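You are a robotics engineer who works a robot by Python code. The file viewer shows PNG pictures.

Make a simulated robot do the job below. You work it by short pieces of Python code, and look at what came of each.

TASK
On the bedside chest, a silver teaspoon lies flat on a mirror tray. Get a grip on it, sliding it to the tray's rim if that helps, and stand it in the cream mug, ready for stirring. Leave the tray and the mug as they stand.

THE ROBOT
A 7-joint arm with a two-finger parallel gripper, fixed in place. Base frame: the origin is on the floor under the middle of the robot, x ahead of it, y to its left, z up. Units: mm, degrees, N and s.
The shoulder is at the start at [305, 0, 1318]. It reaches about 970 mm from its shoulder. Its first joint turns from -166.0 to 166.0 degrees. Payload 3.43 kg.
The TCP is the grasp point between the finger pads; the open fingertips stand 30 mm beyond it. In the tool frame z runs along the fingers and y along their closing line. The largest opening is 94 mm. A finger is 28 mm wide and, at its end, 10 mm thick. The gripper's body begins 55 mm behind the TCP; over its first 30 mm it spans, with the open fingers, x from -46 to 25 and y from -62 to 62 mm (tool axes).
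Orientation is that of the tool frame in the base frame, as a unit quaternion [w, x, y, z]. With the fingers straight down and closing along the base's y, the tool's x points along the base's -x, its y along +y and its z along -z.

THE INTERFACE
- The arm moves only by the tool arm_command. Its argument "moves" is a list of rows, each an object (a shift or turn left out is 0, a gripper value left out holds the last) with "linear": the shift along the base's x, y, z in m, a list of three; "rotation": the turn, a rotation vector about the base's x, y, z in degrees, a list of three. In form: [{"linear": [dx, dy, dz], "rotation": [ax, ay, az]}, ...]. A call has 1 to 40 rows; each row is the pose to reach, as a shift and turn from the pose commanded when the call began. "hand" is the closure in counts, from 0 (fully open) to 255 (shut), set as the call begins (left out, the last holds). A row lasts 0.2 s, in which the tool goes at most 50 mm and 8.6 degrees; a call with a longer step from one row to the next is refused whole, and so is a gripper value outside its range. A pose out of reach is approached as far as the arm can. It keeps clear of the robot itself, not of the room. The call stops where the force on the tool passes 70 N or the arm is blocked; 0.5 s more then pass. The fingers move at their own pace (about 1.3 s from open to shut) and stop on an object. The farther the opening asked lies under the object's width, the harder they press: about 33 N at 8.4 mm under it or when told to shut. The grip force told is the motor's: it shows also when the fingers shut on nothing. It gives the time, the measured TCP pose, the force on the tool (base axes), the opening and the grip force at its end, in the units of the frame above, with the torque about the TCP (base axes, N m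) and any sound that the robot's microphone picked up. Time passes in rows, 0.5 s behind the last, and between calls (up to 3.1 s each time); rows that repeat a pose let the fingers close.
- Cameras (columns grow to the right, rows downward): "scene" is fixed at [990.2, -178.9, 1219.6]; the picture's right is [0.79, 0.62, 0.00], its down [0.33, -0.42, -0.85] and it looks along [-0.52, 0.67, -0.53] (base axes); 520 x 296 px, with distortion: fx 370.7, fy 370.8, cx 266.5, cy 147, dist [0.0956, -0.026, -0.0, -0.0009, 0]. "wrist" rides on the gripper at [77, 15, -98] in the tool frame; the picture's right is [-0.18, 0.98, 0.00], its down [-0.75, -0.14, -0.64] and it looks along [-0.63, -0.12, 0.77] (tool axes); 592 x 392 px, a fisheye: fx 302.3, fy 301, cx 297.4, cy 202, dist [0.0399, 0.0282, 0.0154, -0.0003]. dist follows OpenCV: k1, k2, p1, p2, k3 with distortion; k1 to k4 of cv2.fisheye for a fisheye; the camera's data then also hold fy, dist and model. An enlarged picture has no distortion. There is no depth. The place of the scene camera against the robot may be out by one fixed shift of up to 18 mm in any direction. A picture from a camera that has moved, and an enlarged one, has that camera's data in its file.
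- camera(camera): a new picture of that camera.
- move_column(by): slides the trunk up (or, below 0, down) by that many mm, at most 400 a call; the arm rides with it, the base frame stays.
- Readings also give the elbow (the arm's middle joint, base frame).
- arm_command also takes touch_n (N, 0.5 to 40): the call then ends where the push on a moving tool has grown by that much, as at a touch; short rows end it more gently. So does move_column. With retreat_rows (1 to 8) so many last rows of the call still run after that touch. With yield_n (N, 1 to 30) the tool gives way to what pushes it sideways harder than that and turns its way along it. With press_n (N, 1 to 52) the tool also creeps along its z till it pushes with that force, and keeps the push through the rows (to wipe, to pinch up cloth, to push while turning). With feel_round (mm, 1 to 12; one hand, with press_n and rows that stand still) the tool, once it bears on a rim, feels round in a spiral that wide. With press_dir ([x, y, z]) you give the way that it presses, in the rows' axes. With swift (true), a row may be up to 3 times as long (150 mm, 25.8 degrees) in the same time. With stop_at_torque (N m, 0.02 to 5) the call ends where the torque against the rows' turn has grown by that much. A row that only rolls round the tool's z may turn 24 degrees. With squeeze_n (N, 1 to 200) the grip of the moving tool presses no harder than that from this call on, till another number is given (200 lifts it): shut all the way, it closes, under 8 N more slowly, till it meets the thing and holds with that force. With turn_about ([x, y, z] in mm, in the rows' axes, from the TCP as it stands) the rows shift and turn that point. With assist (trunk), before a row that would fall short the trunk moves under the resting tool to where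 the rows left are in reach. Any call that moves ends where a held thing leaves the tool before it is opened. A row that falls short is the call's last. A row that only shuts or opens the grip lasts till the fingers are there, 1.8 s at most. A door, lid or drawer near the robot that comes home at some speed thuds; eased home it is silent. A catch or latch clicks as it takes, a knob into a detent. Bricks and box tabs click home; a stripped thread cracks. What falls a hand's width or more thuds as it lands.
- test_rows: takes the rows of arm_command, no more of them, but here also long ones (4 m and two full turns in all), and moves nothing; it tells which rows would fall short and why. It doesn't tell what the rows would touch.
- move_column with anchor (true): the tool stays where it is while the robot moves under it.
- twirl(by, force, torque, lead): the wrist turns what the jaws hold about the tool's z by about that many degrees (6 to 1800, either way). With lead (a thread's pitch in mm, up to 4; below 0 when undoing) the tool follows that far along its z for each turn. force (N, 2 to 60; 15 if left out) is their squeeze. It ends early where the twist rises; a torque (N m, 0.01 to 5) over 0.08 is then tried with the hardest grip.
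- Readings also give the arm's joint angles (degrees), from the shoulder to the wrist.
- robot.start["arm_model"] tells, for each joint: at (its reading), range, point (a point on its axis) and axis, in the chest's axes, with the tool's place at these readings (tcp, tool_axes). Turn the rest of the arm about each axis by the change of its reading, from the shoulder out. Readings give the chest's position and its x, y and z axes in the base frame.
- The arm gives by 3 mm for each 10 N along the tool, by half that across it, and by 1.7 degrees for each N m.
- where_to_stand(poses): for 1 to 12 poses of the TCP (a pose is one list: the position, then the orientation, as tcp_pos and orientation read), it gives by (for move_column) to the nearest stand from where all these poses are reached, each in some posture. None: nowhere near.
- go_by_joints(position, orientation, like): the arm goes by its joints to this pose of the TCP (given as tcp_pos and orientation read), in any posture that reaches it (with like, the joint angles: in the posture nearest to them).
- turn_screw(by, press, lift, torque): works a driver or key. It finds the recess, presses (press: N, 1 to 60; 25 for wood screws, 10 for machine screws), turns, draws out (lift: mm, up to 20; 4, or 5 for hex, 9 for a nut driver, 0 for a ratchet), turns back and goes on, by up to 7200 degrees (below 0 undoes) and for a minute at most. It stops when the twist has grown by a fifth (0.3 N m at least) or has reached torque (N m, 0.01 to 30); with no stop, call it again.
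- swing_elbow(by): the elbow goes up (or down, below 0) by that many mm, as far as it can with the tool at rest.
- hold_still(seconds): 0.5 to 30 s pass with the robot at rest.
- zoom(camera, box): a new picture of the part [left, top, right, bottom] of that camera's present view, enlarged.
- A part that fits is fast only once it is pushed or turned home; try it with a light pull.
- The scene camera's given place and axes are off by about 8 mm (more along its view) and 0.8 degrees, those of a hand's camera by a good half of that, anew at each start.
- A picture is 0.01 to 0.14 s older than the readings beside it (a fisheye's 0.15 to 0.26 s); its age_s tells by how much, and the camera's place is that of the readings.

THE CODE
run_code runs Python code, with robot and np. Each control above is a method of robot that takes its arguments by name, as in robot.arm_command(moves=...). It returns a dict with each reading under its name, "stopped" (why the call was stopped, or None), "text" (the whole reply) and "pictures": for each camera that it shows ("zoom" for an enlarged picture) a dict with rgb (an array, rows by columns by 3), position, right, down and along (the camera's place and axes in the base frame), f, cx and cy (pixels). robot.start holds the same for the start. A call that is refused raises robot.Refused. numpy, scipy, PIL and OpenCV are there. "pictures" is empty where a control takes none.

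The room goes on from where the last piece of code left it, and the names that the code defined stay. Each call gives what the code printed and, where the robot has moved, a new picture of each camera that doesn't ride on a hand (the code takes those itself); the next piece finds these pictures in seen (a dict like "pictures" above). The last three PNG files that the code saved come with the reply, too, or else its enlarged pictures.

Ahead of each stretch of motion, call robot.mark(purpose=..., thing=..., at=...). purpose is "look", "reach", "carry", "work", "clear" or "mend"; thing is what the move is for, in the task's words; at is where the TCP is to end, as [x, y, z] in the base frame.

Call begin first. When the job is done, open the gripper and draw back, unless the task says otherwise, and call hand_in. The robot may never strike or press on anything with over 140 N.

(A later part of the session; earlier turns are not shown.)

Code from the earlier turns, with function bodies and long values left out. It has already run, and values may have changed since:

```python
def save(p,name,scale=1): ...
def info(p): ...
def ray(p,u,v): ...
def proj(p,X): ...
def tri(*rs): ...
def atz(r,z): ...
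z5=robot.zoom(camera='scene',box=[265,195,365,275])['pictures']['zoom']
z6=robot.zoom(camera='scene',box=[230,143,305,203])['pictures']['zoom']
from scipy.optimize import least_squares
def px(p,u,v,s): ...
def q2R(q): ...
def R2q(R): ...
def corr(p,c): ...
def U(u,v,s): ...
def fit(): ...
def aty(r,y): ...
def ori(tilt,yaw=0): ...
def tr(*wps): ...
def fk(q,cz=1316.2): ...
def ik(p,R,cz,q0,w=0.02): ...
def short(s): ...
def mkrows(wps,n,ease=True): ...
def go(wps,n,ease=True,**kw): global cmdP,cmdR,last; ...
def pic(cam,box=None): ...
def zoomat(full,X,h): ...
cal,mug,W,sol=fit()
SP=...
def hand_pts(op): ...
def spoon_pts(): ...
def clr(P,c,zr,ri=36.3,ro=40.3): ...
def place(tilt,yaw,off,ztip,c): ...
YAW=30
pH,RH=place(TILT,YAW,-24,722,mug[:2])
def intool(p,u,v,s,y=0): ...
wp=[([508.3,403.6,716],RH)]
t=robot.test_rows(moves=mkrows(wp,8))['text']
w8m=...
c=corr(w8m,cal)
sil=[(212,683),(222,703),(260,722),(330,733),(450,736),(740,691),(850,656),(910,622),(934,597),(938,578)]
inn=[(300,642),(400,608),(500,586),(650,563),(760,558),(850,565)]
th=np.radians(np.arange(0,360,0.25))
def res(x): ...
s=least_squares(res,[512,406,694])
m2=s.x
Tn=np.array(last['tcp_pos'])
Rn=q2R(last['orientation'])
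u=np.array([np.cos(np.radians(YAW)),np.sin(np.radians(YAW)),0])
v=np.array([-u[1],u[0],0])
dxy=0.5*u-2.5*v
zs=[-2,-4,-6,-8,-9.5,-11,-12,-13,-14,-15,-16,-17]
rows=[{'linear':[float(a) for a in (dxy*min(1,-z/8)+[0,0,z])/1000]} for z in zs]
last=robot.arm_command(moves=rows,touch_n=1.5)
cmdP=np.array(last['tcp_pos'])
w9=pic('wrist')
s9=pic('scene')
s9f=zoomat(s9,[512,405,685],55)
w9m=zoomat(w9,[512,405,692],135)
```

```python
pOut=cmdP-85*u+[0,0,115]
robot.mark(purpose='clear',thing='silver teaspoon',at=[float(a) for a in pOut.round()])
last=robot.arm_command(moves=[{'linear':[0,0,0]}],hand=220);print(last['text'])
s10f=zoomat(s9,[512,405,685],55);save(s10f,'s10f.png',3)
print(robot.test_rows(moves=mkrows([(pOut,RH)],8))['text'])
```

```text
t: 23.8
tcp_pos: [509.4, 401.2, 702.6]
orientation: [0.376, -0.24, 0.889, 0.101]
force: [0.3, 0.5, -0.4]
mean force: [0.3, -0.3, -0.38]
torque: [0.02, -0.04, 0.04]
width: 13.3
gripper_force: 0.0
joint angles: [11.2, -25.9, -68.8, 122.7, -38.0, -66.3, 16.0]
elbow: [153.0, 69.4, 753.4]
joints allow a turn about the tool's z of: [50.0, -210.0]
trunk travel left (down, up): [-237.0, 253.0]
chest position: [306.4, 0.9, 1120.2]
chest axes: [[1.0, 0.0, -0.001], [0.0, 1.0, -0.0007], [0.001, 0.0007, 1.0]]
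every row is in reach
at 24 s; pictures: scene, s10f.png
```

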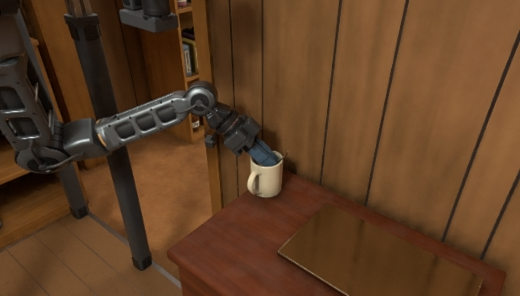

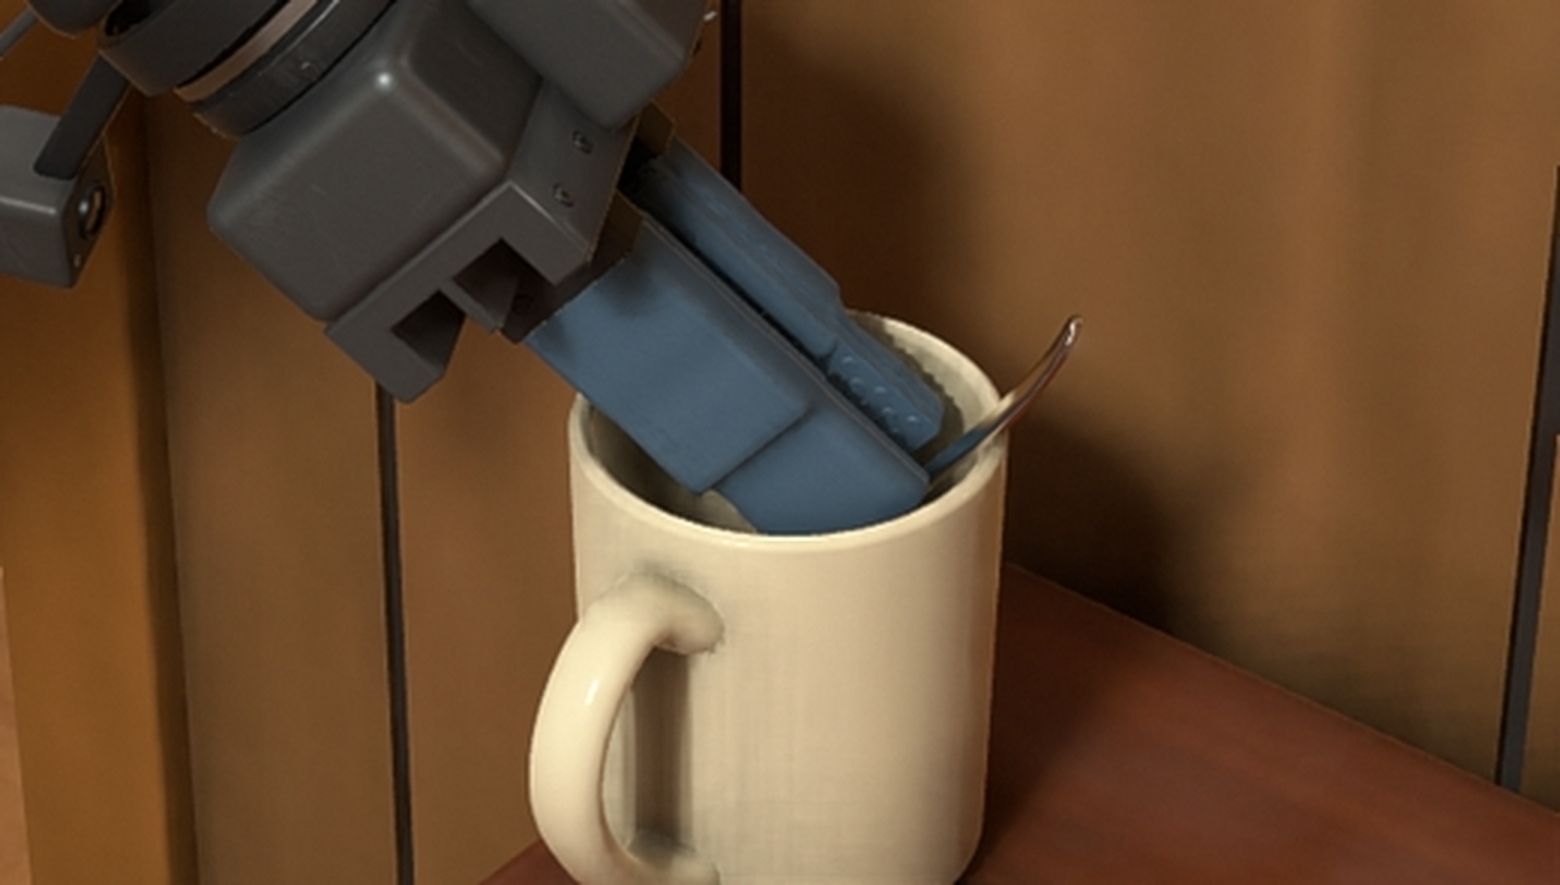

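```python
robot.mark(purpose='clear',thing='silver teaspoon',at=[float(a) for a in pOut.round()])
go([(cmdP-28*u+[0,0,45],RH)],4)
if not last['stopped']:
    go([(pOut,RH)],5,hand=0)
s11=pic('scene');s11m=pic('scene',[230,143,305,203]);s11t=pic('scene',[265,195,365,275]);w11=pic('wrist')
save({'rgb':np.vstack([np.hstack([z6['rgb'],s11m['rgb']]),np.hstack([z5['rgb'],s11t['rgb']])])},'cmp.png',1.5);save(w11,'w11.png',2)
```

```text
t: 25.0
tcp_pos: [484.7, 388.3, 745.8]
orientation: [0.376, -0.24, 0.889, 0.101]
force: [-0.3, 1.0, 0.1]
torque: [-0.02, 0.0, 0.01]
width: 13.3
gripper_force: 0.1
joint angles: [9.1, -28.6, -70.6, 130.1, -41.1, -71.6, 13.5]
elbow: [133.6, 64.6, 759.7]
joints allow a turn about the tool's z of: [50.0, -200.0]
trunk travel left (down, up): [-237.0, 253.0]
chest position: [306.3, 0.8, 1120.2]
chest axes: [[1.0, 0.0, -0.0009], [0.0, 1.0, -0.0007], [0.0009, 0.0007, 1.0]]
t: 26.5
tcp_pos: [435.6, 358.5, 816.2]
orientation: [0.379, -0.238, 0.888, 0.103]
force: [0.6, 0.4, 0.2]
torque: [-0.01, -0.01, 0.0]
width: 94.0
gripper_force: 0.0
joint angles: [5.0, -33.7, -75.9, 141.6, -49.5, -79.1, 10.2]
elbow: [94.0, 58.4, 781.9]
joints allow a turn about the tool's z of: [50.0, -200.0]
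trunk travel left (down, up): [-237.0, 253.0]
chest position: [306.3, 0.8, 1120.2]
chest axes: [[1.0, 0.0, -0.0009], [0.0, 1.0, -0.0006], [0.0009, 0.0006, 1.0]]
at 26 s; pictures: scene, cmp.png, w11.png
```

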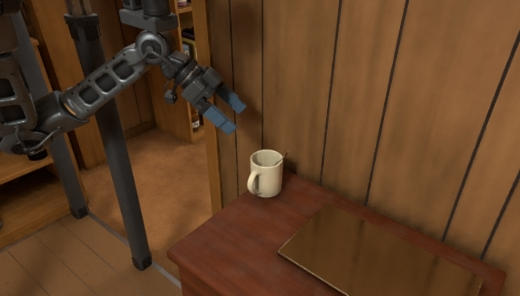

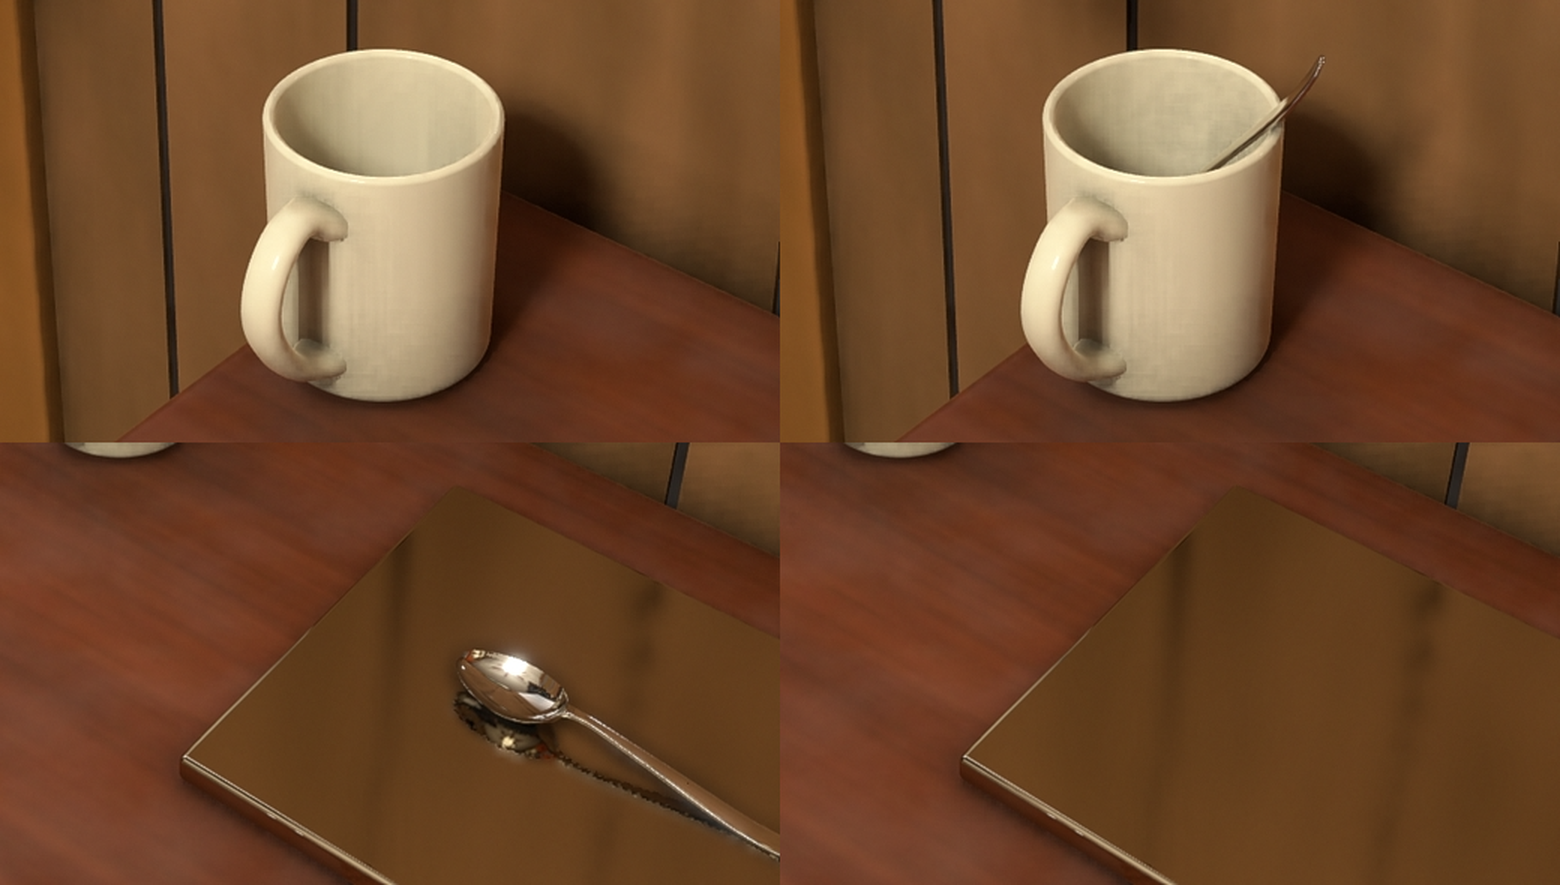

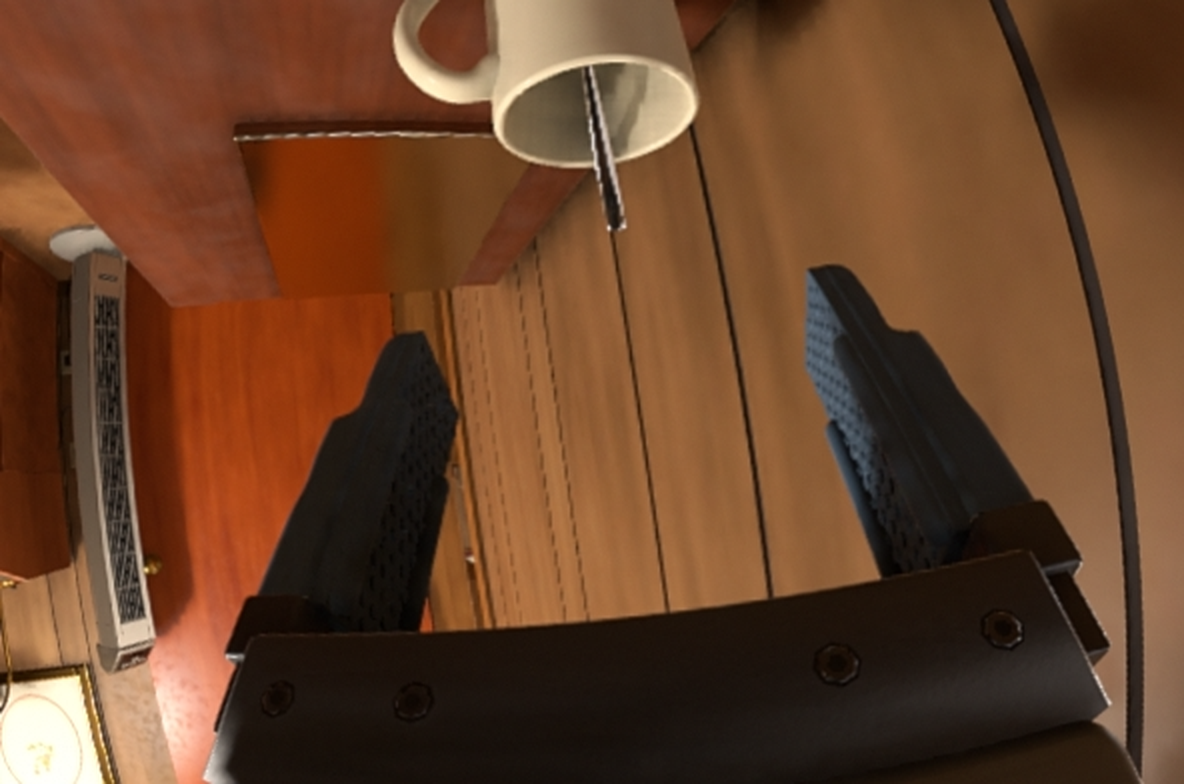

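Request:
hand_in()

```text
Handed in.
```

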